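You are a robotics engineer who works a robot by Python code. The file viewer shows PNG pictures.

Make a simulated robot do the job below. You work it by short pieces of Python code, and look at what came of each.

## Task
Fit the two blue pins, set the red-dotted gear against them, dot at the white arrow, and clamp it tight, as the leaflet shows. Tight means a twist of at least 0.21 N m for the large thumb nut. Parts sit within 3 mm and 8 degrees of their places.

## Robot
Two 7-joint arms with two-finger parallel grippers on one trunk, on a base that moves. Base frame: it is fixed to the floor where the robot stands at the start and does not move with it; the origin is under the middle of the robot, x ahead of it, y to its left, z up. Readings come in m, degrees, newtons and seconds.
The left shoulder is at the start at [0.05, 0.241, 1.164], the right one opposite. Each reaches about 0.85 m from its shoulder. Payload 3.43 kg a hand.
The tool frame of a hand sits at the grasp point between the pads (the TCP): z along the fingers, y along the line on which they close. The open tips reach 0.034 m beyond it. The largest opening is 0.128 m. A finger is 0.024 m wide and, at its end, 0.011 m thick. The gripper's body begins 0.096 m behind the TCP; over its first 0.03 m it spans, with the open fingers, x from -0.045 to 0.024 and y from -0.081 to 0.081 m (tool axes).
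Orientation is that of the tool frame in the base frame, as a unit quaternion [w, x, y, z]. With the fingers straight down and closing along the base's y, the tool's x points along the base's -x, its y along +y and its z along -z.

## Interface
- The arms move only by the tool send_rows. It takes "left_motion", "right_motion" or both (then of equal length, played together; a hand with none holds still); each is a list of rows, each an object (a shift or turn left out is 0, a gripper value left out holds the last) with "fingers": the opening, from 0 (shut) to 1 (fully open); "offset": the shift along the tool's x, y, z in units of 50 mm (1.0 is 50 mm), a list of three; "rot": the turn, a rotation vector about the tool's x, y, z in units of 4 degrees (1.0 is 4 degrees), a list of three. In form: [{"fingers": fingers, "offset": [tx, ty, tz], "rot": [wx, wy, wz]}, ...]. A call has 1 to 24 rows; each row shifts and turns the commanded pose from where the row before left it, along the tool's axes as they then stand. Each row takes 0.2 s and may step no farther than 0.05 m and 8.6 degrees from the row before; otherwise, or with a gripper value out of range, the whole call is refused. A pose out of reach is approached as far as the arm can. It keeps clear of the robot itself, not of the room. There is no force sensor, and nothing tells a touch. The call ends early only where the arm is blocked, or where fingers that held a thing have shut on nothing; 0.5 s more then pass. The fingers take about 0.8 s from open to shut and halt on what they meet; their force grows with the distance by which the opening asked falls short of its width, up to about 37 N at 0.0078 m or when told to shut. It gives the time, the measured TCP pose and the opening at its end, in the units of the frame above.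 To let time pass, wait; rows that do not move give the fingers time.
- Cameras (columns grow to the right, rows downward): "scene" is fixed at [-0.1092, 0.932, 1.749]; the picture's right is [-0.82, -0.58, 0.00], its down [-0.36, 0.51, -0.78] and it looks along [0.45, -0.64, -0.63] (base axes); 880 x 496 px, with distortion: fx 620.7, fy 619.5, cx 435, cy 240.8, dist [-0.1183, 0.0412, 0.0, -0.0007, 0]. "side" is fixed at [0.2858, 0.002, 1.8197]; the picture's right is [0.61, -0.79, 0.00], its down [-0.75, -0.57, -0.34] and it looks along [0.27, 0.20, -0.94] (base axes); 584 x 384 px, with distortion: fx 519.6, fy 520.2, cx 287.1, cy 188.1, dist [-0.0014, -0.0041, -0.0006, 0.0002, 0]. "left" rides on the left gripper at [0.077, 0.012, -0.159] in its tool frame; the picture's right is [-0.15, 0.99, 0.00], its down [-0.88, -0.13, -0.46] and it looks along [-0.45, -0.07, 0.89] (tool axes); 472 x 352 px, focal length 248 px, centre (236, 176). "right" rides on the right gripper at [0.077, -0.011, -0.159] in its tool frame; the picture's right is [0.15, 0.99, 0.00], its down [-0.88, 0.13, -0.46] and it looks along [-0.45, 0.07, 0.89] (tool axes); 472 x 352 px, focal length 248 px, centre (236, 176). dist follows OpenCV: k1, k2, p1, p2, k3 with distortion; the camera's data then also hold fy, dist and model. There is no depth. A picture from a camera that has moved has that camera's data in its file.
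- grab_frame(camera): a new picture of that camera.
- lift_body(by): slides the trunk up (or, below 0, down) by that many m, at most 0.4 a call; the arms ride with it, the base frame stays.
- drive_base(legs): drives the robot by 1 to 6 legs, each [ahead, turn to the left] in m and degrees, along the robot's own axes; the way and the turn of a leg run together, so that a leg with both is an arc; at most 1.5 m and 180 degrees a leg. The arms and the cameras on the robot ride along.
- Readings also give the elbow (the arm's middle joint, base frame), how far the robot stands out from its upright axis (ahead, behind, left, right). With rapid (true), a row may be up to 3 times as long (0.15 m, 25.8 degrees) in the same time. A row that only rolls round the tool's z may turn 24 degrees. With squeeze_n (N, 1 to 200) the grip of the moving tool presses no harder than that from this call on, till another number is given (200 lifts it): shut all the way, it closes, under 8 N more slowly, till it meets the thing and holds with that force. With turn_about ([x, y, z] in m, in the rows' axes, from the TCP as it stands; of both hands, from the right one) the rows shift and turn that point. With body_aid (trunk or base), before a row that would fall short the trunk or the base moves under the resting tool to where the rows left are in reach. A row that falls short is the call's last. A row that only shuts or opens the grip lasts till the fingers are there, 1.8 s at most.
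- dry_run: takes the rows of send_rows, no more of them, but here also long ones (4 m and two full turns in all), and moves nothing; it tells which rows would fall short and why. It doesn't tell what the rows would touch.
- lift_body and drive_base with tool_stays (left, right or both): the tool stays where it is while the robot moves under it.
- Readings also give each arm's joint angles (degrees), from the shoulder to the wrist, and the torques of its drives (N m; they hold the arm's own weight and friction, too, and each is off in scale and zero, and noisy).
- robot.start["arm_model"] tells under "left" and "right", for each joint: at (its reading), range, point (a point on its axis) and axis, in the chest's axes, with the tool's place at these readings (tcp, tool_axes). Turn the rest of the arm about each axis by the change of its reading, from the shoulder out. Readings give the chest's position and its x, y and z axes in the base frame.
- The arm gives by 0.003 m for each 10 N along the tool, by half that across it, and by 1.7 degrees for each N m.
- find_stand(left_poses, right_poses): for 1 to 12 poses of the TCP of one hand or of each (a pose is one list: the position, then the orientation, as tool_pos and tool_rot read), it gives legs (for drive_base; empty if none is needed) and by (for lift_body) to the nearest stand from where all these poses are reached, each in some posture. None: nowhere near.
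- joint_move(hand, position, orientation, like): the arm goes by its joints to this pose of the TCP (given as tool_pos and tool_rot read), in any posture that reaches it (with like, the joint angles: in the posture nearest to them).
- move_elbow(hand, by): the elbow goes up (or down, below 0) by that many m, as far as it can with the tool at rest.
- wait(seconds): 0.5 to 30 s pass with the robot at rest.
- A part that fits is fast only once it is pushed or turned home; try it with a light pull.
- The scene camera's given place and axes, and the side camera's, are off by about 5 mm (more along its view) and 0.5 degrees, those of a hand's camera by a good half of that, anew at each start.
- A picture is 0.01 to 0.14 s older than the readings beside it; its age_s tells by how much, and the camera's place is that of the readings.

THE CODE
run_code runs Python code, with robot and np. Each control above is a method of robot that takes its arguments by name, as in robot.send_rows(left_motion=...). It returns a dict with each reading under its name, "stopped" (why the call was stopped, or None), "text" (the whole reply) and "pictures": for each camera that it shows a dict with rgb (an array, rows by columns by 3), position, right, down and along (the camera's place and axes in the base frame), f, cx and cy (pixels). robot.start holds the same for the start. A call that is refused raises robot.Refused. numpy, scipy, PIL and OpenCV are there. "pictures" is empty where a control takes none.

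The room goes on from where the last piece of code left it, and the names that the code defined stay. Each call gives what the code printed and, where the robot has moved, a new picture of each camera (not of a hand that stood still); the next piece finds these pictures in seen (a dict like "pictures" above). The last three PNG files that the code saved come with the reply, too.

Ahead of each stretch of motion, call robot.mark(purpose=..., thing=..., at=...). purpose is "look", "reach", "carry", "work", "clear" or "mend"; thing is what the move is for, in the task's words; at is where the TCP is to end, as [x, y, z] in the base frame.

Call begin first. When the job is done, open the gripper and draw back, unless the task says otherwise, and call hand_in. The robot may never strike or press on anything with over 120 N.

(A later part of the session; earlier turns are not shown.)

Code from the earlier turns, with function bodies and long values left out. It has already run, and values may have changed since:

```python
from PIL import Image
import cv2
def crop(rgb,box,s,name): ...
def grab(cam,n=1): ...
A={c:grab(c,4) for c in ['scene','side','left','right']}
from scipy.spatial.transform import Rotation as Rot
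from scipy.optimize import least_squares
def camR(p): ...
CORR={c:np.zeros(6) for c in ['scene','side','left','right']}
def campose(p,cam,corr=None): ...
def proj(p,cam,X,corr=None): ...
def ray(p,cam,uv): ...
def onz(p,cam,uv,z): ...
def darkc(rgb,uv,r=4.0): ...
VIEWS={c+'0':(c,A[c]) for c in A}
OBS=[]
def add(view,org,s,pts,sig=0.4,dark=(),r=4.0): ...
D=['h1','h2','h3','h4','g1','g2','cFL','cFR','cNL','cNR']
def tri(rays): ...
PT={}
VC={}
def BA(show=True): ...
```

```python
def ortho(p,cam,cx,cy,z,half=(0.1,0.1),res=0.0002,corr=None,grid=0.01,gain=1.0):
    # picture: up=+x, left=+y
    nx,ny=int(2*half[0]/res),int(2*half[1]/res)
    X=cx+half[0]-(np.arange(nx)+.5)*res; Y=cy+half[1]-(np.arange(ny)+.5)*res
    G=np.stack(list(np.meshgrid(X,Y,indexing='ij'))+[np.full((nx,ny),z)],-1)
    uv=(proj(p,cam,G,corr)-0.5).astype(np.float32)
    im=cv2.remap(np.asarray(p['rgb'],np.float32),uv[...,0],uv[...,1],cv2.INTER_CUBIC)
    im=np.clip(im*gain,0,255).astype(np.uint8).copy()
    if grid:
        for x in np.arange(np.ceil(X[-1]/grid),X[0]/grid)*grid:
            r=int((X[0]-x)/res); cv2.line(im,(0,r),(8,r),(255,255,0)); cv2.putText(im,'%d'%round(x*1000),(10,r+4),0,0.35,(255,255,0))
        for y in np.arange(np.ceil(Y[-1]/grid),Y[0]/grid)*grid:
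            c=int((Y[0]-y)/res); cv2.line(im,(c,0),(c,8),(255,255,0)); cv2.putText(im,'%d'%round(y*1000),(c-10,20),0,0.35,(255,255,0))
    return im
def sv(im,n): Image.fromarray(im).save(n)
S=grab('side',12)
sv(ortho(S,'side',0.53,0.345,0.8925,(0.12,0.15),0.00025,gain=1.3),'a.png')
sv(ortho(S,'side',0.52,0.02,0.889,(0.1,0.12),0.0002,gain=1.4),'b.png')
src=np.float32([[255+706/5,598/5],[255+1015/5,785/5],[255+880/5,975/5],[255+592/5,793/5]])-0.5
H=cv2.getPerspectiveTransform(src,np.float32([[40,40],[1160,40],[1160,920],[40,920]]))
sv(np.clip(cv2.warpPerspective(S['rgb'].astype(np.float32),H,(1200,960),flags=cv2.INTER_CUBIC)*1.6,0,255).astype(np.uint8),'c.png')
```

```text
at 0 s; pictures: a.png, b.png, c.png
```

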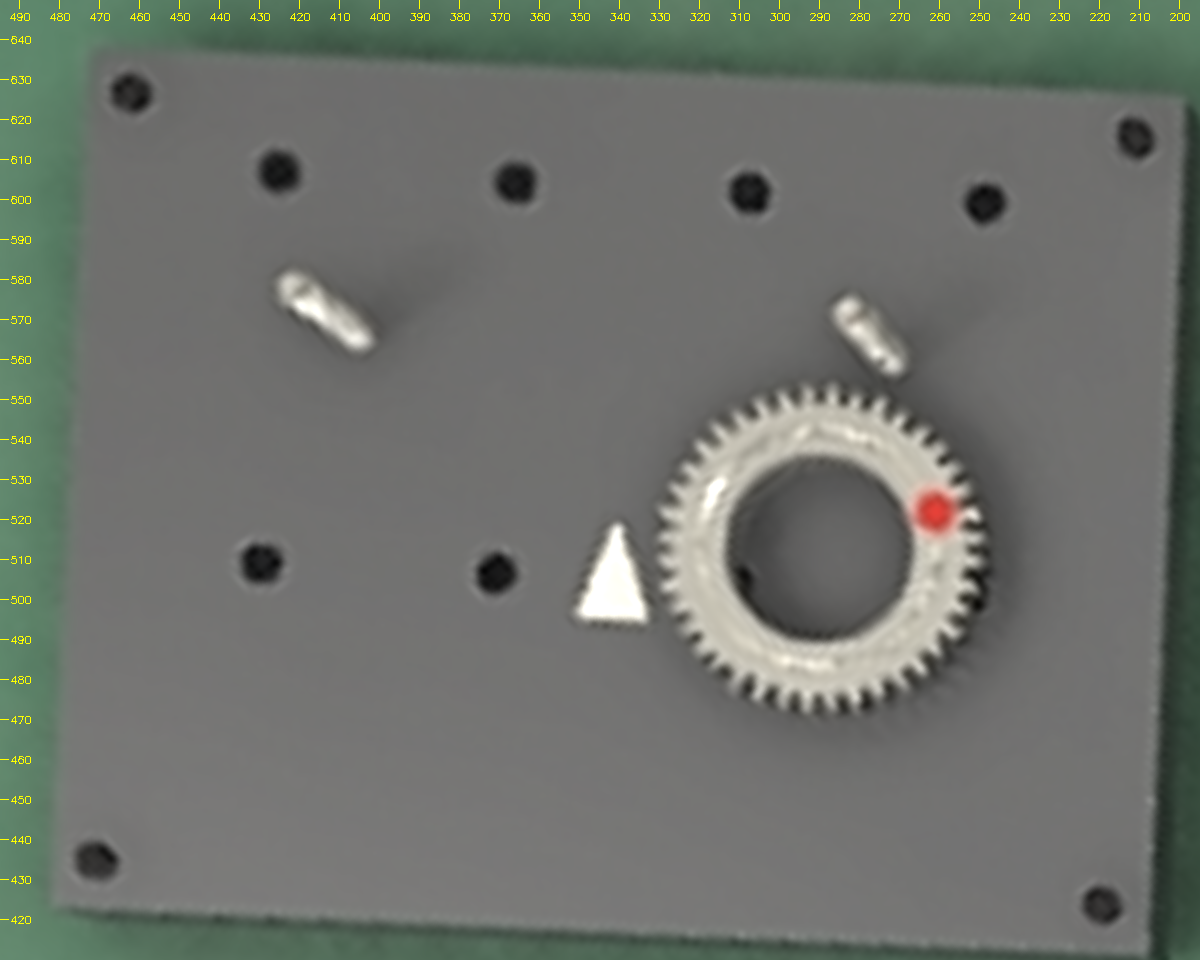

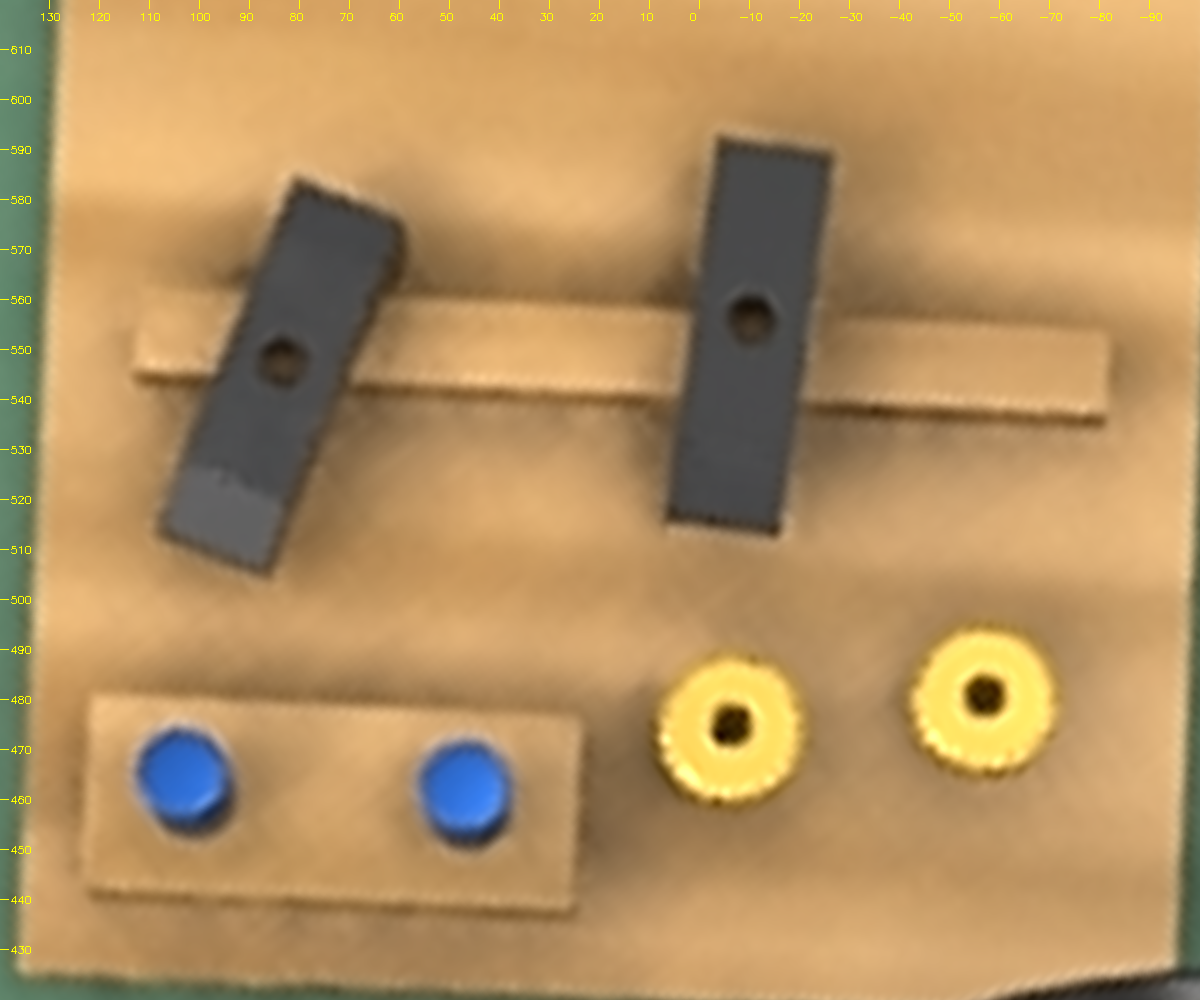

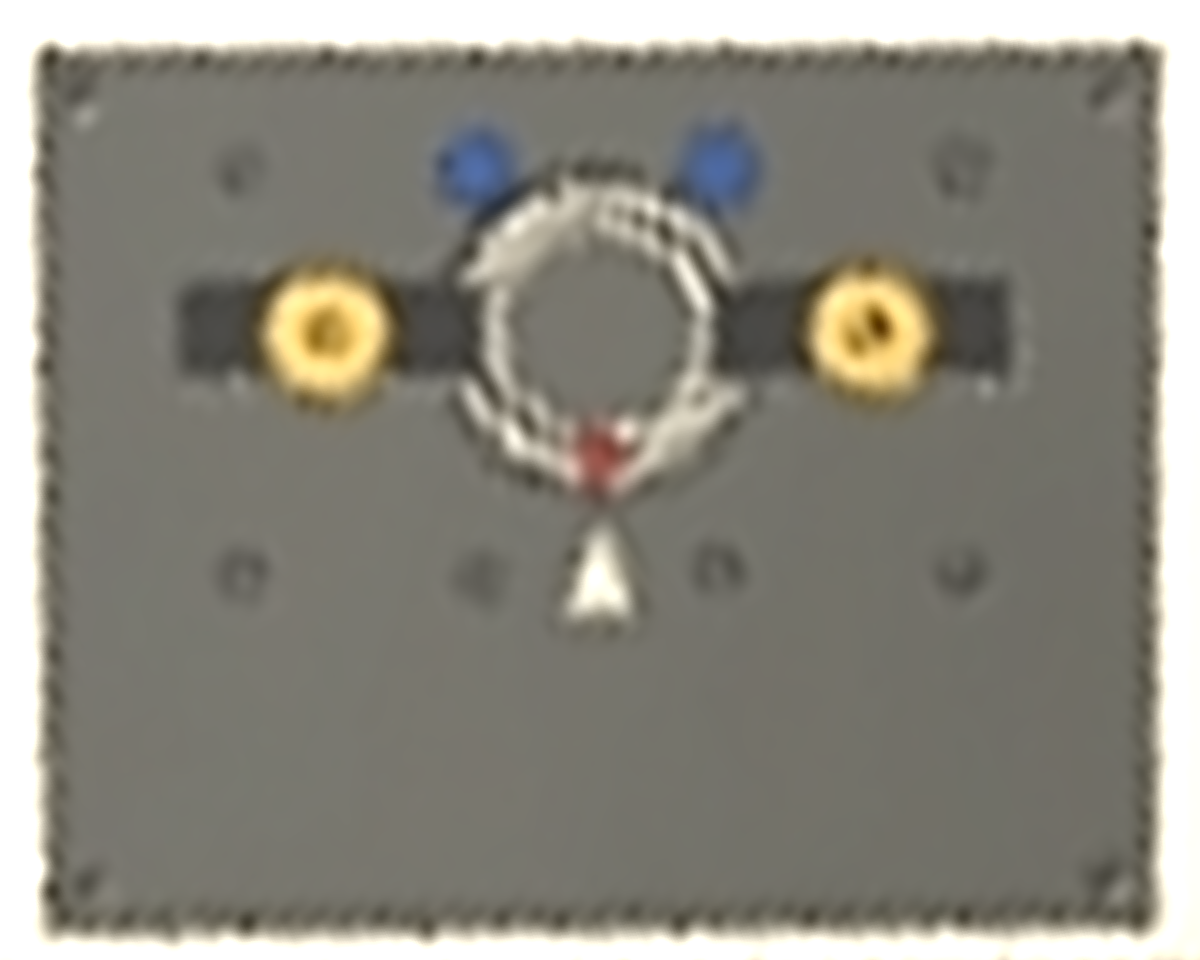

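```python
R0=np.diag([-1.,1,-1]); TIP=0.034
def Rpsi(psi): return Rot.from_euler('z',psi,degrees=True).as_matrix()@R0
def q2R(q): return Rot.from_quat([q[1],q[2],q[3],q[0]]).as_matrix()
def R2q(R): q=Rot.from_matrix(R).as_quat(); return [q[3],q[0],q[1],q[2]]
def psi_of(R): M=R@R0; return np.degrees(np.arctan2(M[1,0]-M[0,1],M[0,0]+M[1,1]))
CMD=dict(p=np.array(robot.start['left_tool_pos']),R=q2R(robot.start['left_tool_rot']),w=0.128); CMD['psi']=psi_of(CMD['R'])
def mkrows(poses,p=None,R=None):
    p=CMD['p'] if p is None else p; R=CMD['R'] if R is None else R; rows=[]
    for (q,psi,w) in poses:
        Rn=Rpsi(psi); q=np.array(q,float)
        row=dict(offset=(R.T@(q-p)/0.05).tolist(),rot=(np.degrees(Rot.from_matrix(R.T@Rn).as_rotvec())/4).tolist())
        if w is not None: row['fingers']=float(np.clip(w/0.128,0,1))
        rows.append(row); p,R=q,Rn
    return rows
def dry(poses): 
    r=robot.dry_run(left_motion=mkrows([(p,s,None) for p,s in poses])); print(r['text']); return r
zp=0.88
r=dry([((.462,.102,.99),0),((.462,.102,.915),0),((.462,.102,.99),0),((.608,.371,.99),0),((.608,.371,.915),0),((.608,.371,.99),0),((.46,.047,.99),0),((.46,.047,.915),0),((.46,.047,.99),0),((.606,.311,.99),0),((.606,.311,.915),0),((.606,.311,.99),0),((.512,.29,.99),110),((.512,.29,.915),110),((.512,.29,.97),110),((.566,.343,.97),0),((.566,.343,.915),0)])
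r=dry([((.547,.084,.99),-20),((.547,.084,.91),-20),((.547,.084,.99),-20),((.564,.275,.99),-92),((.564,.275,.92),-92),((.564,.275,.99),-92),((.556,-.01,.99),-8),((.556,-.01,.91),-8),((.556,-.01,.99),-8),((.57,.41,.99),88),((.57,.41,.92),88),((.57,.41,.99),88),((.482,-.057,.99),0),((.482,-.057,.9),0)])
print(r.keys())
```

```text
left hand would fall short: row 1, 2, 3, 4, 5, 6, 7, 8, 9, 10, 11, 12, 13 (row 1: joint 1, 2 at its end (1 is at the shoulder); short by 0.055 m and 0.0 degrees; another posture of the arm reaches the last pose; with body_aid the robot looks for a place from which the rows are in reach)
left hand would fall short: row 1, 2, 3, 4, 5, 6, 7, 8, 9, 10, 13, 14 (row 1: joint 1, 2 at its end (1 is at the shoulder); short by 0.134 m and 8.0 degrees; another posture of the arm reaches the last pose; with body_aid the robot looks for a place from which the rows are in reach)
dict_keys(['stopped', 'text', 'left hand would fall short', 'pictures'])
at 0 s; pictures: scene, side
```

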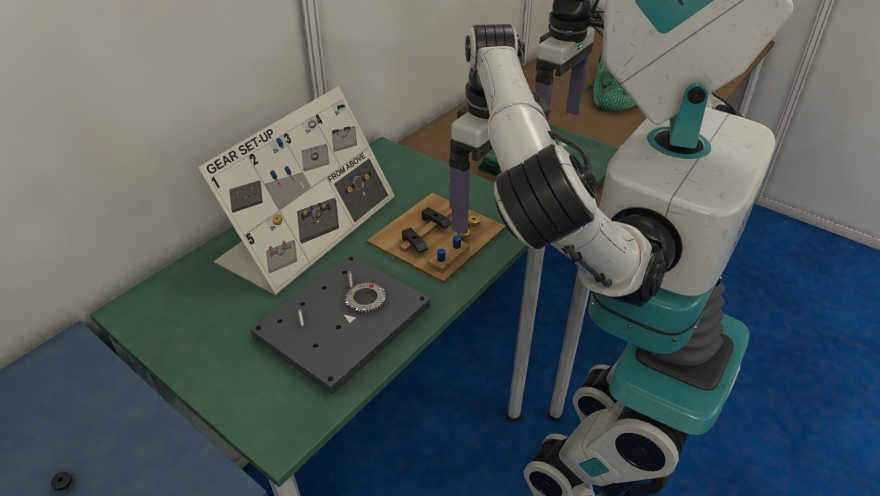

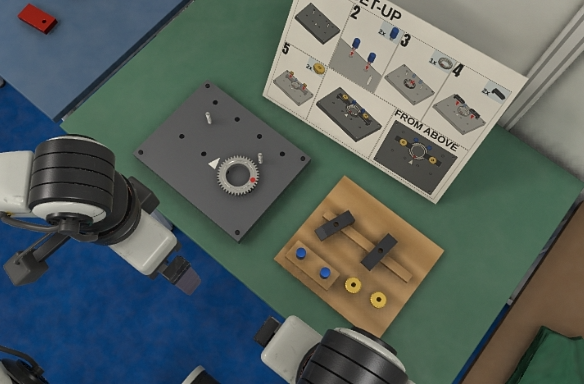

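```python
AM=robot.start['arm_model']['left']; CH=np.array(robot.start['chest position'])
LIM=np.array(AM['range'])
def fk(q,ch=None,pts=False):
    ch=CH if ch is None else ch
    R=np.eye(3); t=np.zeros(3); P_=[]
    for i in range(7):
        a=np.array(AM['axis'][i]); a=a/np.linalg.norm(a); c=np.array(AM['point'][i])
        P_.append(R@c+t+ch)
        Ri=Rot.from_rotvec(a*np.radians(q[i]-AM['at'][i])).as_matrix()
        t=t+R@(c-Ri@c); R=R@Ri
    p=R@np.array(AM['tcp'])+t+ch; Rt=R@np.array(AM['tool_axes']).T
    return (p,Rt,np.array(P_)) if pts else (p,Rt)
def ik(p,psi,q0,w=1e-4,free7=True):
    Rt=Rpsi(psi); lim=LIM.copy()
    if free7: lim[6]=[-720,720]
    def f(q):
        a,R=fk(q); return np.r_[(a-p)*10,Rot.from_matrix(R.T@Rt).as_rotvec(),w*(q-q0)]
    s=least_squares(f,np.clip(q0,lim[:,0]+.1,lim[:,1]-.1),bounds=(lim[:,0],lim[:,1]))
    return s.x,np.linalg.norm(s.fun[:3])/10
for q0 in ([90,30,-80,70,-20,95,0],[90,30,80,70,20,95,0],[100,30,-100,70,0,95,0],[90,30,-80,70,160,-95,0]):
    q0=np.array(q0,float); print('seed',q0)
    for p in [(.462,.102,.99),(.462,.102,.915),(.608,.371,.99),(.608,.371,.915),(.556,-.01,.91),(.482,-.057,.9),(.57,.41,.93),(.564,.275,.93),(.512,.29,.915)]:
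        q,e=ik(np.array(p),0,q0); print(p,q.round(0),'%.4f'%e,fk(q,pts=True)[2][3].round(3))
```

```text
seed [ 90.  30. -80.  70. -20.  95.   0.]
(0.462, 0.102, 0.99) [ 101.   28.  -93.   96.  -80.   91. -113.] 0.0000 [0.328 0.371 1.216]
(0.462, 0.102, 0.915) [  96.   28. -100.   97.  -86.   82. -112.] 0.0000 [0.332 0.37  1.191]
(0.608, 0.371, 0.99) [ 102.   35. -105.   47.  -77.   91. -170.] 0.0000 [0.309 0.405 1.216]
(0.608, 0.371, 0.915) [  95.   36. -106.   49.  -78.   83. -169.] 0.0000 [0.311 0.409 1.183]
(0.556, -0.01, 0.91) [  96.   -2. -106.   53.  -75.   81. -128.] 0.0000 [0.359 0.213 1.19 ]
(0.482, -0.057, 0.9) [  96.   -2. -104.   69.  -79.   79. -111.] 0.0000 [0.359 0.211 1.192]
(0.57, 0.41, 0.93) [  97.   47. -103.   61.  -82.   85. -167.] 0.0000 [0.274 0.456 1.188]
(0.564, 0.275, 0.93) [  97.   39. -102.   73.  -82.   85. -147.] 0.0000 [0.302 0.421 1.192]
(0.512, 0.29, 0.915) [  95.   49. -100.   89.  -86.   84. -141.] 0.0000 [0.268 0.463 1.181]
seed [90. 30. 80. 70. 20. 95.  0.]
(0.462, 0.102, 0.99) [117. -23. 147.  60.  53. 101. 164.] 0.0303 [0.316 0.13  1.281]
(0.462, 0.102, 0.915) [108. -23. 147.  59.  54.  94. 163.] 0.0282 [0.331 0.13  1.24 ]
(0.608, 0.371, 0.99) [103.  -9. 106.  47.  71.  89. 144.] 0.0000 [0.353 0.211 1.227]
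(0.608, 0.371, 0.915) [ 97.  -9. 109.  49.  73.  81. 143.] 0.0000 [0.358 0.209 1.193]
(0.556, -0.01, 0.91) [ 88. -23. 147.   2.  40.  97. 202.] 0.0095 [0.34  0.13  1.139]
(0.482, -0.057, 0.9) [ 84. -23. 147.   2.  54. 103. 203.] 0.0249 [0.337 0.13  1.119]
(0.57, 0.41, 0.93) [ 99. -11. 107.  61.  75.  81. 132.] 0.0000 [0.356 0.203 1.206]
(0.564, 0.275, 0.93) [115. -23. 135.  73.  56.  67. 146.] 0.0000 [0.321 0.133 1.272]
(0.512, 0.29, 0.915) [121. -23. 142.  89.  54.  58. 139.] 0.0000 [0.306 0.131 1.302]
seed [ 100.   30. -100.   70.    0.   95.    0.]
(0.462, 0.102, 0.99) [ 110.   27. -105.   96.  -72.   83. -115.] 0.0000 [0.32  0.365 1.259]
(0.462, 0.102, 0.915) [ 106.   26. -113.   97.  -77.   73. -113.] 0.0000 [0.33  0.359 1.234]
(0.608, 0.371, 0.99) [ 108.   33. -121.   47.  -65.   86. -172.] 0.0000 [0.309 0.397 1.239]
(0.608, 0.371, 0.915) [ 101.   34. -122.   49.  -65.   78. -171.] 0.0000 [0.314 0.4   1.207]
(0.556, -0.01, 0.91) [ 101.   -4. -118.   53.  -63.   75. -130.] 0.0000 [0.355 0.202 1.215]
(0.482, -0.057, 0.9) [ 103.   -4. -115.   69.  -68.   71. -113.] 0.0000 [0.352 0.199 1.225]
(0.57, 0.41, 0.93) [ 106.   45. -120.   61.  -71.   79. -169.] 0.0000 [0.276 0.448 1.217]
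(0.564, 0.275, 0.93) [ 106.   37. -117.   73.  -72.   77. -149.] 0.0000 [0.303 0.412 1.226]
(0.512, 0.29, 0.915) [ 106.   47. -117.   89.  -78.   76. -142.] 0.0000 [0.27  0.454 1.219]
seed [ 90.  30. -80.  70. 160. -95.   0.]
(0.462, 0.102, 0.99) [ 110.   27. -105.   96.  107.  -83.   65.] 0.0000 [0.32  0.366 1.256]
(0.462, 0.102, 0.915) [ 101.   27. -106.   97.   98.  -78.   68.] 0.0000 [0.331 0.366 1.211]
(0.608, 0.371, 0.99) [ 106.   35. -114.   47.  109.  -88.   10.] 0.0000 [0.309 0.402 1.228]
(0.608, 0.371, 0.915) [  99.   35. -115.   49.  108.  -80.   10.] 0.0000 [0.312 0.405 1.195]
(0.556, -0.01, 0.91) [ 101.   -4. -117.   53.  116.  -75.   50.] 0.0000 [0.355 0.204 1.213]
(0.482, -0.057, 0.9) [ 104.   -5. -117.   69.  115.  -70.   66.] 0.0000 [0.351 0.197 1.23 ]
(0.57, 0.41, 0.93) [ 101.   47. -110.   61.  102.  -83.   12.] 0.0000 [0.274 0.454 1.199]
(0.564, 0.275, 0.93) [ 101.   38. -109.   73.  102.  -81.   32.] 0.0000 [0.303 0.418 1.209]
(0.512, 0.29, 0.915) [  98.   49. -103.   89.   95.  -82.   39.] 0.0000 [0.268 0.462 1.189]
at 0 s; pictures: none, as the robot has not moved
```

```python
qs=np.array(robot.start['left_joint angles'])
for seed in ([90,30,-80,70,-20,95,0],[70,30,-60,70,-80,95,0],[110,30,-110,70,-80,95,0]):
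    qe,e=ik(np.array([.462,.102,1.0]),30,np.array(seed,float)); print(qe.round(0))
    for s in np.linspace(0,1,9):
        p,R,P_=fk(qs+(qe-qs)*s,pts=True); print('  ',p.round(3),R[:,2].round(2),P_[3].round(2))
for a,b in [((190+428/5,80+1075/5),(255+37/5,475/5)),((190+1024/5,80+580/5),(255+903/5,1021/5)),((190+743/5,80+31/5),(255+1366/5,388/5))]:
    print('leaflet',tri([ray(A['scene'],'scene',a),ray(A['side'],'side',b)]))
```

```text
[102.  28. -93.  95. -79.  92. -83.]
   [0.296 0.227 1.191] [ 0. -0. -1.] [0.1  0.45 1.39]
   [0.317 0.301 1.195] [ 0.11 -0.18 -0.98] [0.05 0.5  1.34]
   [0.333 0.352 1.17 ] [ 0.17 -0.35 -0.92] [0.04 0.53 1.27]
   [0.357 0.361 1.125] [ 0.18 -0.5  -0.85] [0.05 0.55 1.2 ]
   [0.389 0.328 1.081] [ 0.11 -0.6  -0.79] [0.1  0.55 1.14]
   [0.418 0.263 1.048] [-0.01 -0.62 -0.79] [0.17 0.52 1.12]
   [0.436 0.188 1.026] [-0.11 -0.52 -0.85] [0.24 0.49 1.12]
   [0.446 0.128 1.01 ] [-0.12 -0.31 -0.94] [0.3  0.43 1.16]
   [0.462 0.102 1.   ] [-0.  0. -1.] [0.33 0.37 1.22]
[ 85.  26. -71.  95. -93. 108. -82.]
   [0.296 0.227 1.191] [ 0. -0. -1.] [0.1  0.45 1.39]
   [0.317 0.305 1.194] [ 0.1  -0.14 -0.99] [0.06 0.5  1.34]
   [0.33  0.362 1.167] [ 0.15 -0.27 -0.95] [0.04 0.53 1.27]
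   [0.349 0.382 1.119] [ 0.15 -0.4  -0.91] [0.06 0.55 1.19]
   [0.378 0.361 1.068] [ 0.09 -0.49 -0.87] [0.1  0.55 1.13]
   [0.41  0.307 1.029] [-0.01 -0.51 -0.86] [0.16 0.52 1.09]
   [0.435 0.234 1.006] [-0.09 -0.43 -0.9 ] [0.23 0.48 1.08]
   [0.451 0.161 0.998] [-0.11 -0.26 -0.96] [0.29 0.43 1.1 ]
   [0.462 0.102 1.   ] [ 0.  0. -1.] [0.34 0.36 1.15]
[104.  28. -96.  95. -77.  90. -83.]
   [0.296 0.227 1.191] [ 0. -0. -1.] [0.1  0.45 1.39]
   [0.317 0.301 1.195] [ 0.11 -0.18 -0.98] [0.05 0.5  1.34]
   [0.333 0.35  1.17 ] [ 0.18 -0.36 -0.92] [0.03 0.53 1.27]
   [0.358 0.359 1.126] [ 0.18 -0.51 -0.84] [0.05 0.55 1.2 ]
   [0.39  0.323 1.082] [ 0.11 -0.62 -0.78] [0.1  0.55 1.14]
   [0.419 0.256 1.05 ] [-0.01 -0.63 -0.77] [0.17 0.52 1.12]
   [0.436 0.181 1.029] [-0.11 -0.53 -0.84] [0.24 0.48 1.13]
   [0.445 0.124 1.011] [-0.12 -0.31 -0.94] [0.3  0.43 1.17]
   [0.462 0.102 1.   ] [ 0.  0. -1.] [0.33 0.37 1.23]
leaflet [0.6905 0.3717 0.8604]
leaflet [ 0.7044 -0.0449  0.8641]
leaflet [ 0.8546 -0.0389  1.1213]
at 0 s; pictures: none, as the robot has not moved
```

```python
def show(r):
    R=q2R(r['left_tool_rot']); e=np.degrees(Rot.from_matrix(R@CMD['R'].T).as_rotvec())
    print('t',r['time'],'stop',r['stopped'],'pos',r['left_tool_pos'],'err mm',((np.array(r['left_tool_pos'])-CMD['p'])*1000).round(1),'rot err',e.round(2),'w',r['left_gripper_width'])
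    print('   q',r['left_joint angles'],'tau',r['left_joint torques'],'chest',r['chest position'])
tgt=np.array([.462,.102,.985]); psi=20
qe,e=ik(tgt,psi,np.array([100,30,-95,90,-80,90,-90.]))
robot.mark(purpose='reach',thing='first blue pin',at=[.462,.102,.917])
r=robot.joint_move(hand='left',position=tgt.tolist(),orientation=R2q(Rpsi(psi)),like=qe.tolist())
CMD.update(p=tgt,R=Rpsi(psi),psi=psi); show(r); print(r['text'])
L=grab('left',4); VIEWS['l1']=('left',L); crop(L['rgb'],(0,0,472,352),3,'a.png')
```

```text
Traceback (most recent call last):
  File "code9", line 9, in <module>
    r=robot.joint_move(hand='left',position=tgt.tolist(),orientation=R2q(Rpsi(psi)),like=qe.tolist())
Refused: it found no way there; nothing moved
at 0 s; pictures: scene, side
```

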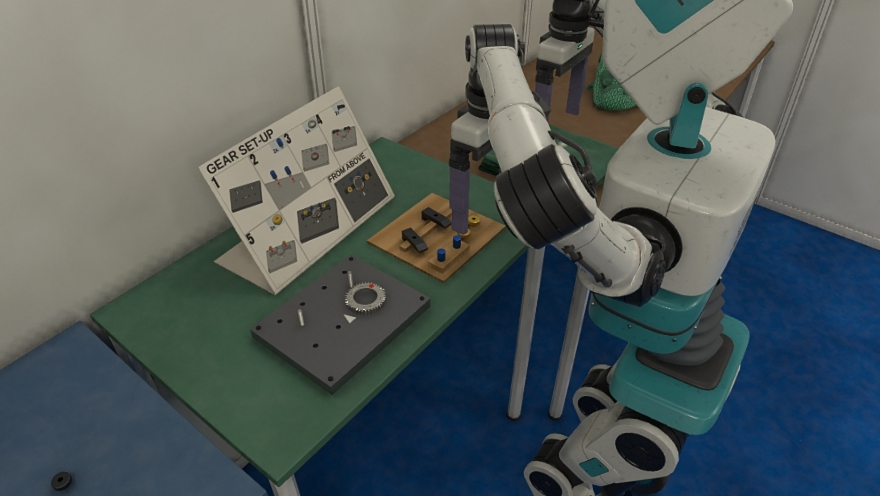

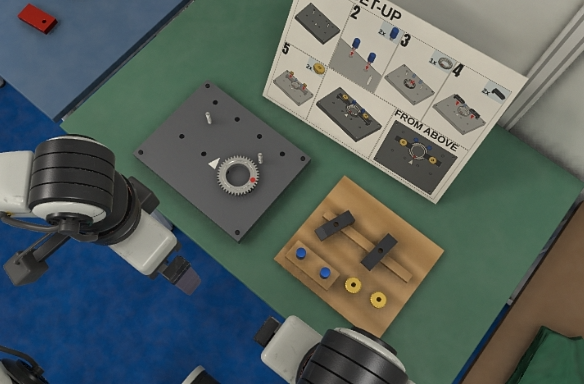

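```python
def ikfix(p,psi,j3,q0):
    Rt=Rpsi(psi)
    def f(q):
        a,R=fk(q); return np.r_[(a-p)*10,Rot.from_matrix(R.T@Rt).as_rotvec(),0.01*(q[2]-j3)]
    s=least_squares(f,q0,bounds=(LIM[:,0],LIM[:,1])); return s.x
p0=fk(qs)[0]
for tg in [(.462,.102,.985),(.462,.102,1.04),(.45,.15,1.04),(.44,.2,1.06)]:
  tg=np.array(tg)
  for j3 in (-65,-80,-95,-115):
    qe=ikfix(tg,20,j3,np.array([100,30,-95,90,-80,90,-90.])); dv=[];tl=[]
    for s in np.linspace(0,1,21):
        p,R=fk(qs+(qe-qs)*s); u=(tg-p0)/np.linalg.norm(tg-p0); d=p-p0; dv.append(np.linalg.norm(d-u*(d@u))); tl.append(np.degrees(np.arccos(-R[2,2].clip(-1,1))))
    print(tg,qe.round(0),round(max(dv),3),round(max(tl)))
print(robot.find_stand(left_poses=[list(p)+R2q(Rpsi(20)) for p in [(.462,.102,.985),(.46,.047,.985),(.482,-.057,.97),(.556,-.01,.97),(.608,.371,.97)]])['text'])
for tg in [(.45,.15,1.04),(.44,.2,1.06),(.46,.25,1.0)]: dry([(tg,20)])
```

```text
[0.462 0.102 0.985] [ 79.  25. -65.  96. -99. 111. -93.] 0.196 28
[0.462 0.102 0.985] [ 90.  28. -80.  96. -89. 100. -92.] 0.179 33
[0.462 0.102 0.985] [102.  28. -95.  96. -80.  90. -93.] 0.162 39
[0.462 0.102 0.985] [ 117.   25. -115.   96.  -66.   76.  -97.] 0.139 48
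[0.462 0.102 1.04 ] [ 87.  24. -65.  93. -92. 114. -92.] 0.186 32
[0.462 0.102 1.04 ] [ 98.  27. -80.  93. -82. 103. -92.] 0.17 36
[0.462 0.102 1.04 ] [109.  27. -95.  93. -73.  93. -95.] 0.153 42
[0.462 0.102 1.04 ] [ 124.   24. -115.   93.  -60.   80. -100.] 0.132 50
[0.45 0.15 1.04] [ 87.  33. -65. 100. -89. 113. -94.] 0.176 28
[0.45 0.15 1.04] [ 98.  36. -80. 100. -81. 103. -95.] 0.162 32
[0.45 0.15 1.04] [110.  36. -95. 100. -73.  94. -97.] 0.149 37
[0.45 0.15 1.04] [ 125.   33. -115.  100.  -62.   82. -102.] 0.131 45
[0.44 0.2  1.06] [ 90.  41. -65. 103. -85. 114. -98.] 0.165 26
[0.44 0.2  1.06] [101.  44. -80. 103. -78. 105. -99.] 0.155 29
[0.44 0.2  1.06] [ 113.   44.  -95.  102.  -72.   97. -101.] 0.145 34
[0.44 0.2  1.06] [ 128.   41. -115.  102.  -63.   86. -106.] 0.13 41
legs: [[0.075, 0.0], [0.0, -15.0]]
by: 0.0
every row is in reach
every row is in reach
every row is in reach
at 0 s; pictures: scene, side
```

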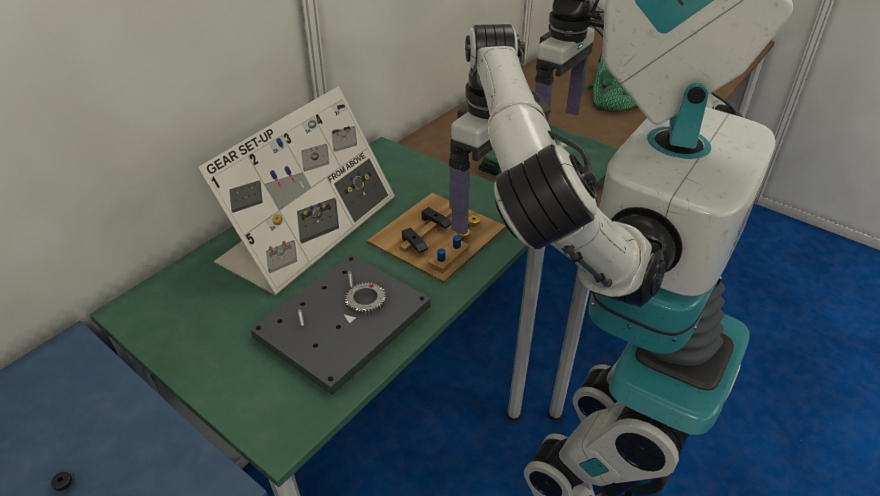

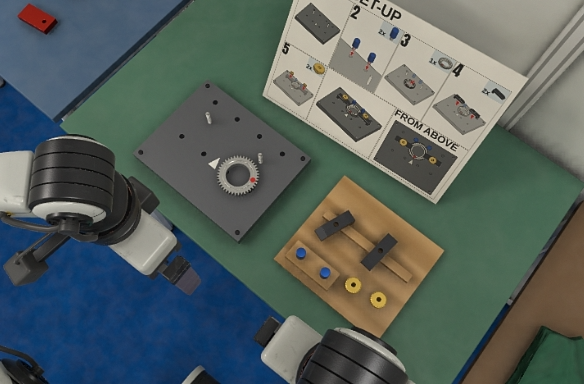

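```python
tests=dict(pA=((.462,.102,.985),20),pA0=((.462,.102,.915),20),pB=((.46,.047,.985),20),pB0=((.46,.047,.915),20),pBz=((.46,.047,.96),-10),n2=((.482,-.057,.96),20),n2b=((.482,-.057,.96),200),n20=((.482,-.057,.9),200),n1=((.476,-.006,.96),200),sB=((.556,-.01,.96),-8),sB0=((.556,-.01,.91),-8),sA=((.547,.084,.96),160),h2=((.608,.371,.96),20),h20=((.608,.371,.915),20))
for k,(p,s) in tests.items():
    print(k,robot.find_stand(left_poses=[list(p)+R2q(Rpsi(s))])['text'].replace('\n',' '),end=' | '); dry([(p,s)])
```

```text
pA legs: [] by: 0.0 | left hand would fall short: row 1 (row 1: joint 1, 2 at its end (1 is at the shoulder); short by 0.056 m and 3.0 degrees; another posture of the arm reaches the last pose; with body_aid the robot looks for a place from which the rows are in reach)
pA0 legs: [] by: 0.0 | left hand would fall short: row 1 (row 1: joint 1, 2 at its end (1 is at the shoulder); short by 0.076 m and 4.0 degrees; another posture of the arm reaches the last pose; with body_aid the robot looks for a place from which the rows are in reach)
pB legs: [] by: 0.0 | left hand would fall short: row 1 (row 1: joint 1, 2 at its end (1 is at the shoulder); short by 0.117 m and 7.0 degrees; another posture of the arm reaches the last pose; with body_aid the robot looks for a place from which the rows are in reach)
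pB0 legs: [] by: 0.0 | left hand would fall short: row 1 (row 1: joint 1, 2 at its end (1 is at the shoulder); short by 0.136 m and 7.0 degrees; another posture of the arm reaches the last pose; with body_aid the robot looks for a place from which the rows are in reach)
pBz legs: [] by: 0.0 | left hand would fall short: row 1 (row 1: joint 1, 2 at its end (1 is at the shoulder); short by 0.122 m and 4.0 degrees; another posture of the arm reaches the last pose; with body_aid the robot looks for a place from which the rows are in reach)
n2 legs: [[0.0, -90.0], [0.075, 0.0], [0.0, 90.0]] by: 0.0 | left hand would fall short: row 1 (row 1: joint 1, 2 at its end (1 is at the shoulder); short by 0.24 m and 12.0 degrees; another posture of the arm reaches the last pose; with body_aid the robot looks for a place from which the rows are in reach)
n2b legs: [[0.0, -90.0], [0.075, 0.0], [0.0, 90.0]] by: 0.0 | left hand would fall short: row 1 (row 1: joint 2, 7 at its end (1 is at the shoulder); short by 0.239 m and 93.0 degrees; another posture of the arm reaches the last pose; with body_aid the robot looks for a place from which the rows are in reach)
n20 legs: [[0.075, 0.0]] by: 0.0 | left hand would fall short: row 1 (row 1: joint 1, 2, 7 at its end (1 is at the shoulder); short by 0.255 m and 91.0 degrees; another posture of the arm reaches the last pose; with body_aid the robot looks for a place from which the rows are in reach)
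n1 legs: [] by: 0.0 | left hand would fall short: row 1 (row 1: joint 1, 7 at its end (1 is at the shoulder); short by 0.211 m and 90.0 degrees; another posture of the arm reaches the last pose; with body_aid the robot looks for a place from which the rows are in reach)
sB legs: [[0.0, 26.6], [0.1677, 0.0], [0.0, -26.6]] by: 0.0 | left hand would fall short: row 1 (row 1: joint 1, 2 at its end (1 is at the shoulder); short by 0.235 m and 5.0 degrees; another posture of the arm reaches the last pose; with body_aid the robot looks for a place from which the rows are in reach)
sB0 legs: [[0.0, 26.6], [0.1677, 0.0], [0.0, -26.6]] by: 0.0 | left hand would fall short: row 1 (row 1: joint 1, 2 at its end (1 is at the shoulder); short by 0.247 m and 5.0 degrees; another posture of the arm reaches the last pose; with body_aid the robot looks for a place from which the rows are in reach)
sA legs: [[0.075, 0.0]] by: 0.0 | left hand would fall short: row 1 (row 1: joint 1, 2 at its end (1 is at the shoulder); short by 0.137 m and 58.0 degrees; another posture of the arm reaches the last pose; with body_aid the robot looks for a place from which the rows are in reach)
h2 legs: [[0.0, 45.0], [0.1061, 0.0], [0.0, -45.0]] by: 0.0 | left hand would fall short: row 1 (row 1: joint 1, 2 at its end (1 is at the shoulder); short by 0.018 m and 1.0 degrees; another posture of the arm reaches the last pose; with body_aid the robot looks for a place from which the rows are in reach)
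h20 legs: [[0.0, 45.0], [0.1061, 0.0], [0.0, -45.0]] by: 0.0 | left hand would fall short: row 1 (row 1: joint 1, 2 at its end (1 is at the shoulder); short by 0.032 m and 1.0 degrees; another posture of the arm reaches the last pose; with body_aid the robot looks for a place from which the rows are in reach)
at 0 s; pictures: scene, side
```

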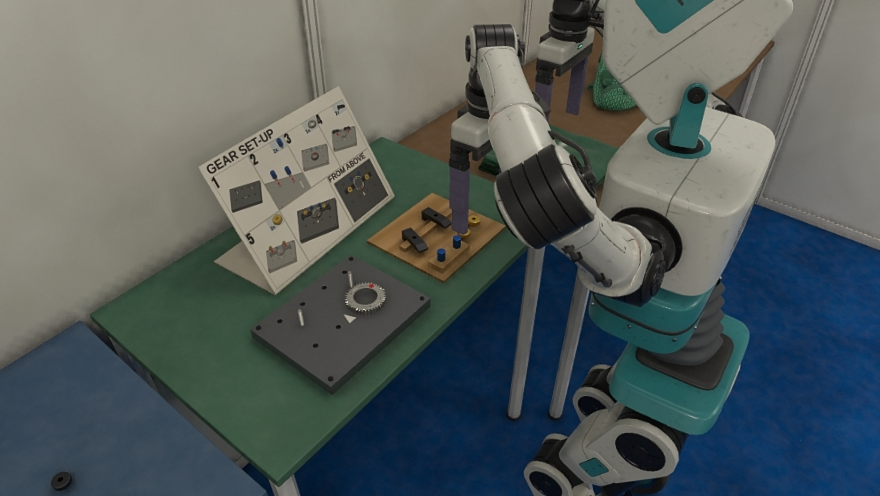

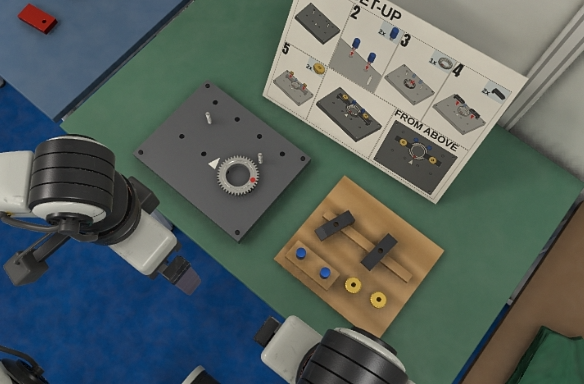

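```python
robot.mark(purpose='reach',thing='first blue pin',at=[.462,.102,.917])
done=False
for tg in [(.462,.102,.985),(.462,.102,1.02),(.455,.13,1.02),(.45,.15,1.04),(.44,.2,1.06)]:
    for j3 in (-95,-80,-115):
        tg=np.array(tg); qe=ikfix(tg,20,j3,np.array([100,30,-95,90,-80,90,-90.]))
        try:
            r=robot.joint_move(hand='left',position=tg.tolist(),orientation=R2q(Rpsi(20)),like=qe.tolist()); done=True; break
        except robot.Refused as e: print(tg,j3,e)
    if done: break
if done:
    CMD.update(p=tg,R=Rpsi(20),psi=20); show(r); print(r['text'])
    L=grab('left',4); VIEWS['l1']=('left',L); crop(L['rgb'],(0,0,472,352),3,'a.png')
```

```text
[0.462 0.102 0.985] -95 it found no way there; nothing moved
[0.462 0.102 0.985] -80 it found no way there; nothing moved
[0.462 0.102 0.985] -115 it found no way there; nothing moved
[0.462 0.102 1.02 ] -95 it found no way there; nothing moved
[0.462 0.102 1.02 ] -80 it found no way there; nothing moved
[0.462 0.102 1.02 ] -115 it found no way there; nothing moved
[0.455 0.13  1.02 ] -95 it found no way there; nothing moved
t 4.6 stop None pos [0.4549, 0.1294, 1.0195] err mm [-0.1 -0.6 -0.5] rot err [-0.09 -0.13 -0.08] w 0.1279
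   q [96.1, 32.7, -81.1, 98.1, -83.2, 101.2, -93.6] tau [12.74, 0.19, 8.77, -0.26, -0.18, -0.03, 0.09] chest [0.0005, -0.0004, 1.1627]
time: 4.6
left_tool_pos: [0.4549, 0.1294, 1.0195]
left_tool_rot: [0.001, -0.173, 0.985, -0.001]
left_gripper_width: 0.1279
left_joint angles: [96.1, 32.7, -81.1, 98.1, -83.2, 101.2, -93.6]
left_joint torques: [12.74, 0.19, 8.77, -0.26, -0.18, -0.03, 0.09]
left_elbow: [0.3186, 0.3937, 1.1939]
right_tool_pos: [0.3021, -0.0389, 1.2184]
right_tool_rot: [0.001, 0.001, 1.0, 0.001]
right_gripper_width: 0.1278
right_joint angles: [118.7, 15.2, -65.0, 96.6, -55.3, 115.3, -84.2]
right_joint torques: [10.34, 1.33, 4.7, -2.43, -0.03, -0.15, 0.01]
right_elbow: [0.3129, -0.3044, 1.3156]
trunk travel left (down, up): [-0.335, 0.066]
robot x, y, heading: [-0.0021, 0.0011, -0.0]
stands out: [0.503, 0.28, 0.455, 0.369]
chest position: [0.0005, -0.0004, 1.1627]
chest axes: [[1.0, 0.0, 0.0], [0.0, 1.0, -0.0001], [0.0, 0.0001, 1.0]]
at 5 s; pictures: scene, left, side, a.png
```

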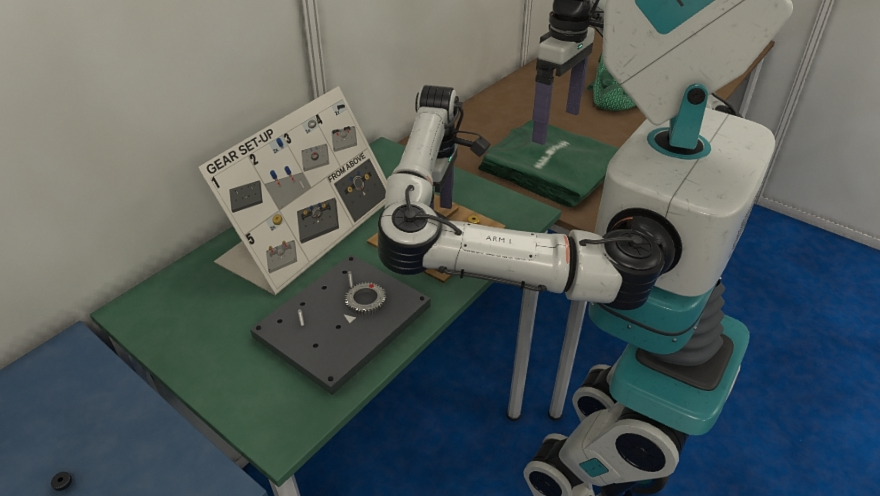

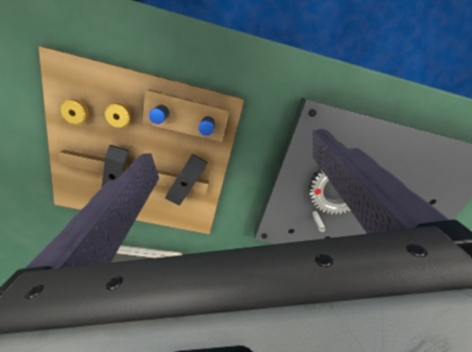

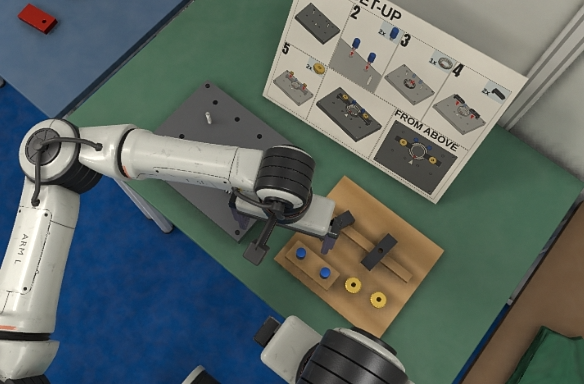

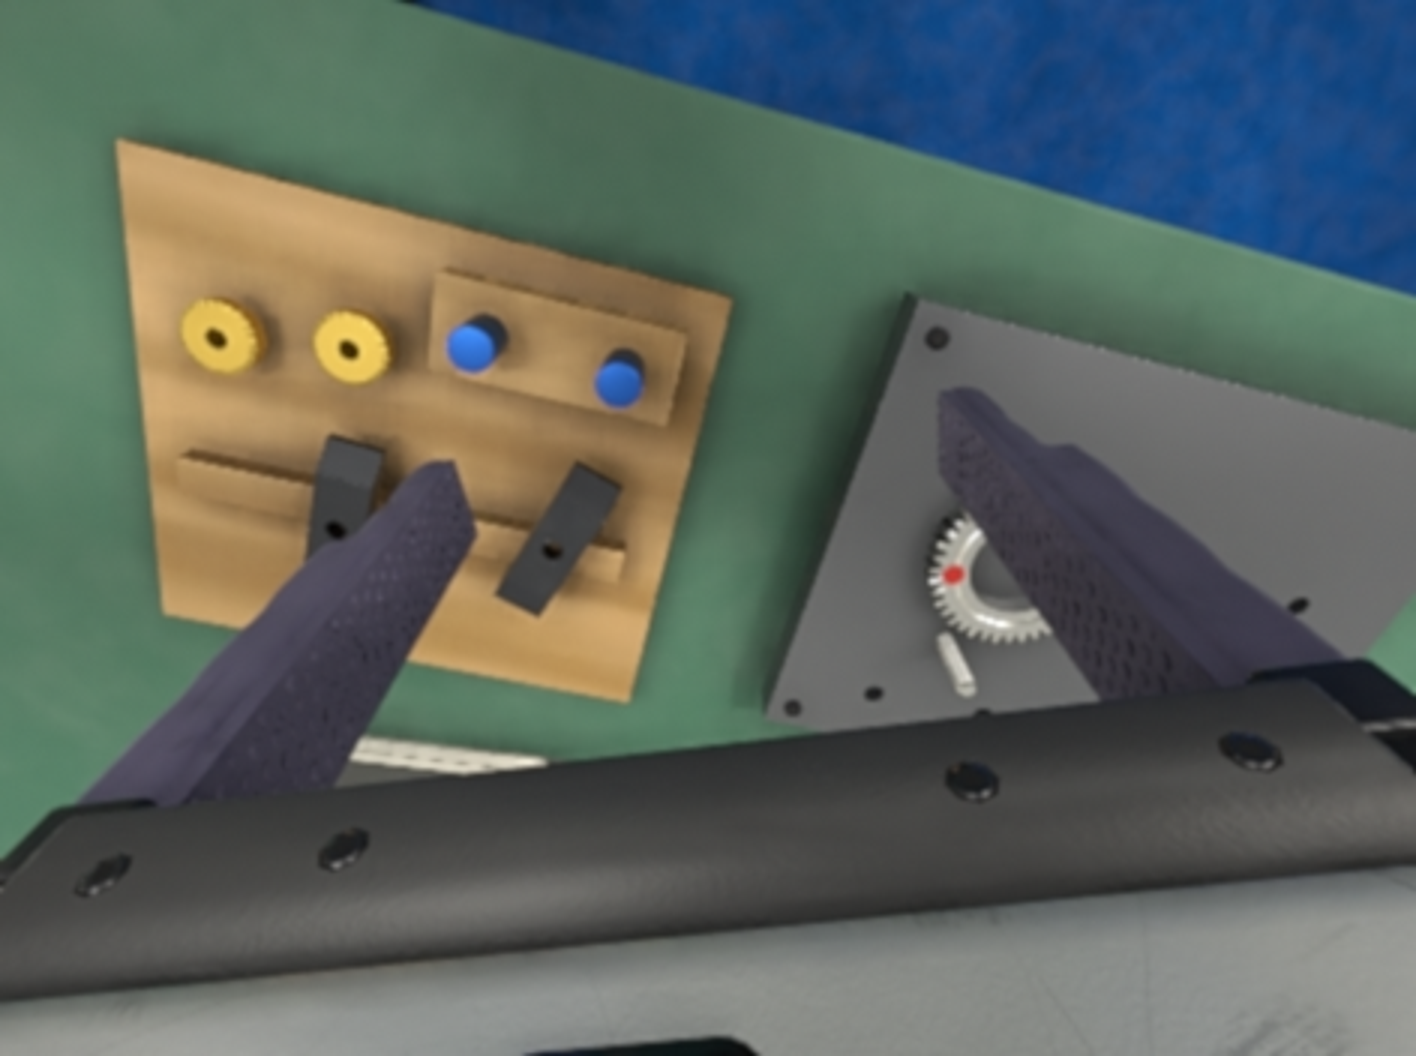

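```python
add('l1',(0,0),3,dict(n2=(216,339),n1=(349,349),pB=(472,349),pA=(619,385),sB=(337,528),sA=(552,549),tNR=(117,139),tNL=(733,300),tFL=(630,702),tFR=(163,612),cNR=(937,338),cFR=(793,708),h4=(874,693),g1=(1299,605),dot=(953,575),SRb=(946,640),SRt=(966,689)),dark=['n1','n2','cNR','cFR','h4'],r=4.5)
BA()
def toolpose(r): return np.array(r['left_tool_pos']),q2R(r['left_tool_rot'])
p,R=toolpose(r)
# camera in tool frame
HE=dict(position=R.T@(L['position']-p),right=R.T@L['right'],down=R.T@L['down'],along=R.T@L['along'],f=L['f'],cx=L['cx'],cy=L['cy']); print(HE)
p,R=toolpose(robot.start); l0=A['left']; print(R.T@(l0['position']-p),R.T@l0['right'],R.T@l0['down'],R.T@l0['along'])
F=np.array([[.012,-.064,.034],[-.012,-.064,.034],[.012,.064,.034],[-.012,.064,.034]])
print(proj(HE,'left',F,np.zeros(6))*3); print(proj(HE,'left',F)*3)
im=np.hstack([np.asarray(Image.fromarray(np.clip(v['rgb']*1.5,0,255).astype(np.uint8)).crop(b).resize((600,600),Image.BICUBIC)) for v,b in [(L,(130,145,170,185)),(L,(300,122,340,162))]]); sv(im,'a.png')
```

```text
scene [-1.0787  1.2945  2.6435] [-0.3445 -0.0259 -0.0031] sd [2.273  2.4351 2.8814]
side [ 0.6931 -0.3775 -8.4785] [-0.2412  0.2324  0.1977] sd [2.3244 2.3501 2.3575]
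left [ 1.9363 -0.716   0.8923] [ 0.0964  0.1704 -0.0426] sd [1.3455 1.2294 1.8915]
right [-2.4336  0.2081 -0.8939] [-0.0193 -0.1455 -0.0034] sd [1.6529 1.3542 1.953 ]
SLb [0.5719 0.4116 0.8758] [1.6 1.4 2.3]
SLt [0.5719 0.4115 0.9145] [1.6 1.4 2.4]
SRb [0.5663 0.2755 0.8759] [1.5 1.4 2.3]
SRt [0.5664 0.2755 0.9136] [1.5 1.4 2.3]
aL [0.5001 0.3563 0.8759] [1.5 1.4 2.3]
aR [0.4994 0.3372 0.8758] [1.5 1.4 2.3]
aT [0.5254 0.3454 0.8759] [1.6 1.4 2.3]
cFL [0.6334 0.469  0.877 ] [1.7 1.5 2.4]
cFR [0.6218 0.2131 0.8775] [1.6 1.4 2.3]
cNL [0.4381 0.4781 0.8767] [1.5 1.4 2.3]
cNR [0.4267 0.2219 0.8769] [1.4 1.4 2.2]
dot [0.5239 0.261  0.8883] [1.5 1.4 2.3]
g1 [0.5139 0.4365 0.8759] [1.5 1.4 2.3]
g2 [0.5112 0.3765 0.8759] [1.5 1.4 2.3]
h1 [0.6137 0.4318 0.8759] [1.7 1.4 2.3]
h2 [0.6109 0.3717 0.8759] [1.6 1.4 2.3]
h3 [0.6083 0.3118 0.8759] [1.6 1.4 2.3]
h4 [0.6057 0.252  0.8759] [1.6 1.4 2.3]
n1 [ 0.4778 -0.0082  0.8787] [1.5 1.6 2.5]
n2 [ 0.4837 -0.0596  0.8789] [1.6 1.7 2.4]
pA [0.4638 0.101  0.8992] [1.5 1.5 2.4]
pB [0.4612 0.0454 0.8997] [1.5 1.5 2.4]
sA [0.5492 0.0825 0.8852] [1.7 1.5 2.5]
sB [ 0.5581 -0.0122  0.8844] [1.8 1.7 2.6]
tFL [0.649  0.1301 0.8607] [1.9 1.6 2.6]
tFR [ 0.6379 -0.1089  0.8621] [2.1 2.  2.8]
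tNL [0.4311 0.1398 0.8591] [1.5 1.4 2.4]
tNR [ 0.4199 -0.1     0.8606] [1.6 1.9 2.7]
scene0 rms 0.16 [] 
side0 rms 0.20 [] 
left0 rms 0.20 [] [ 0.02 -0.12  0.14  0.06  0.01  0.01]
right0 rms 0.17 [] [-0.07  0.01 -0.01 -0.   -0.01 -0.  ]
l1 rms 0.25 [] [ 0.03  0.09 -0.13 -0.05  0.01 -0.01]
{'position': array([ 0.0761,  0.0128, -0.1587]), 'right': array([-0.1476,  0.9891, -0.0018]), 'down': array([-0.8807, -0.1322, -0.4549]), 'along': array([-0.4501, -0.0656,  0.8905]), 'f': 248.1, 'cx': 236.0, 'cy': 176.0}
[ 0.0758  0.012  -0.1593] [-0.1487  0.9888  0.0001] [-0.8802 -0.1323 -0.4557] [-0.4507 -0.0678  0.8901]
[[465.7159 451.8709]
 [490.0055 528.4161]
 [933.5346 384.7269]
 [934.4926 467.8523]]
[[455.2444 455.1479]
 [479.9878 531.9794]
 [924.8461 388.3735]
 [926.1148 471.6409]]
at 5 s; pictures: a.png
```

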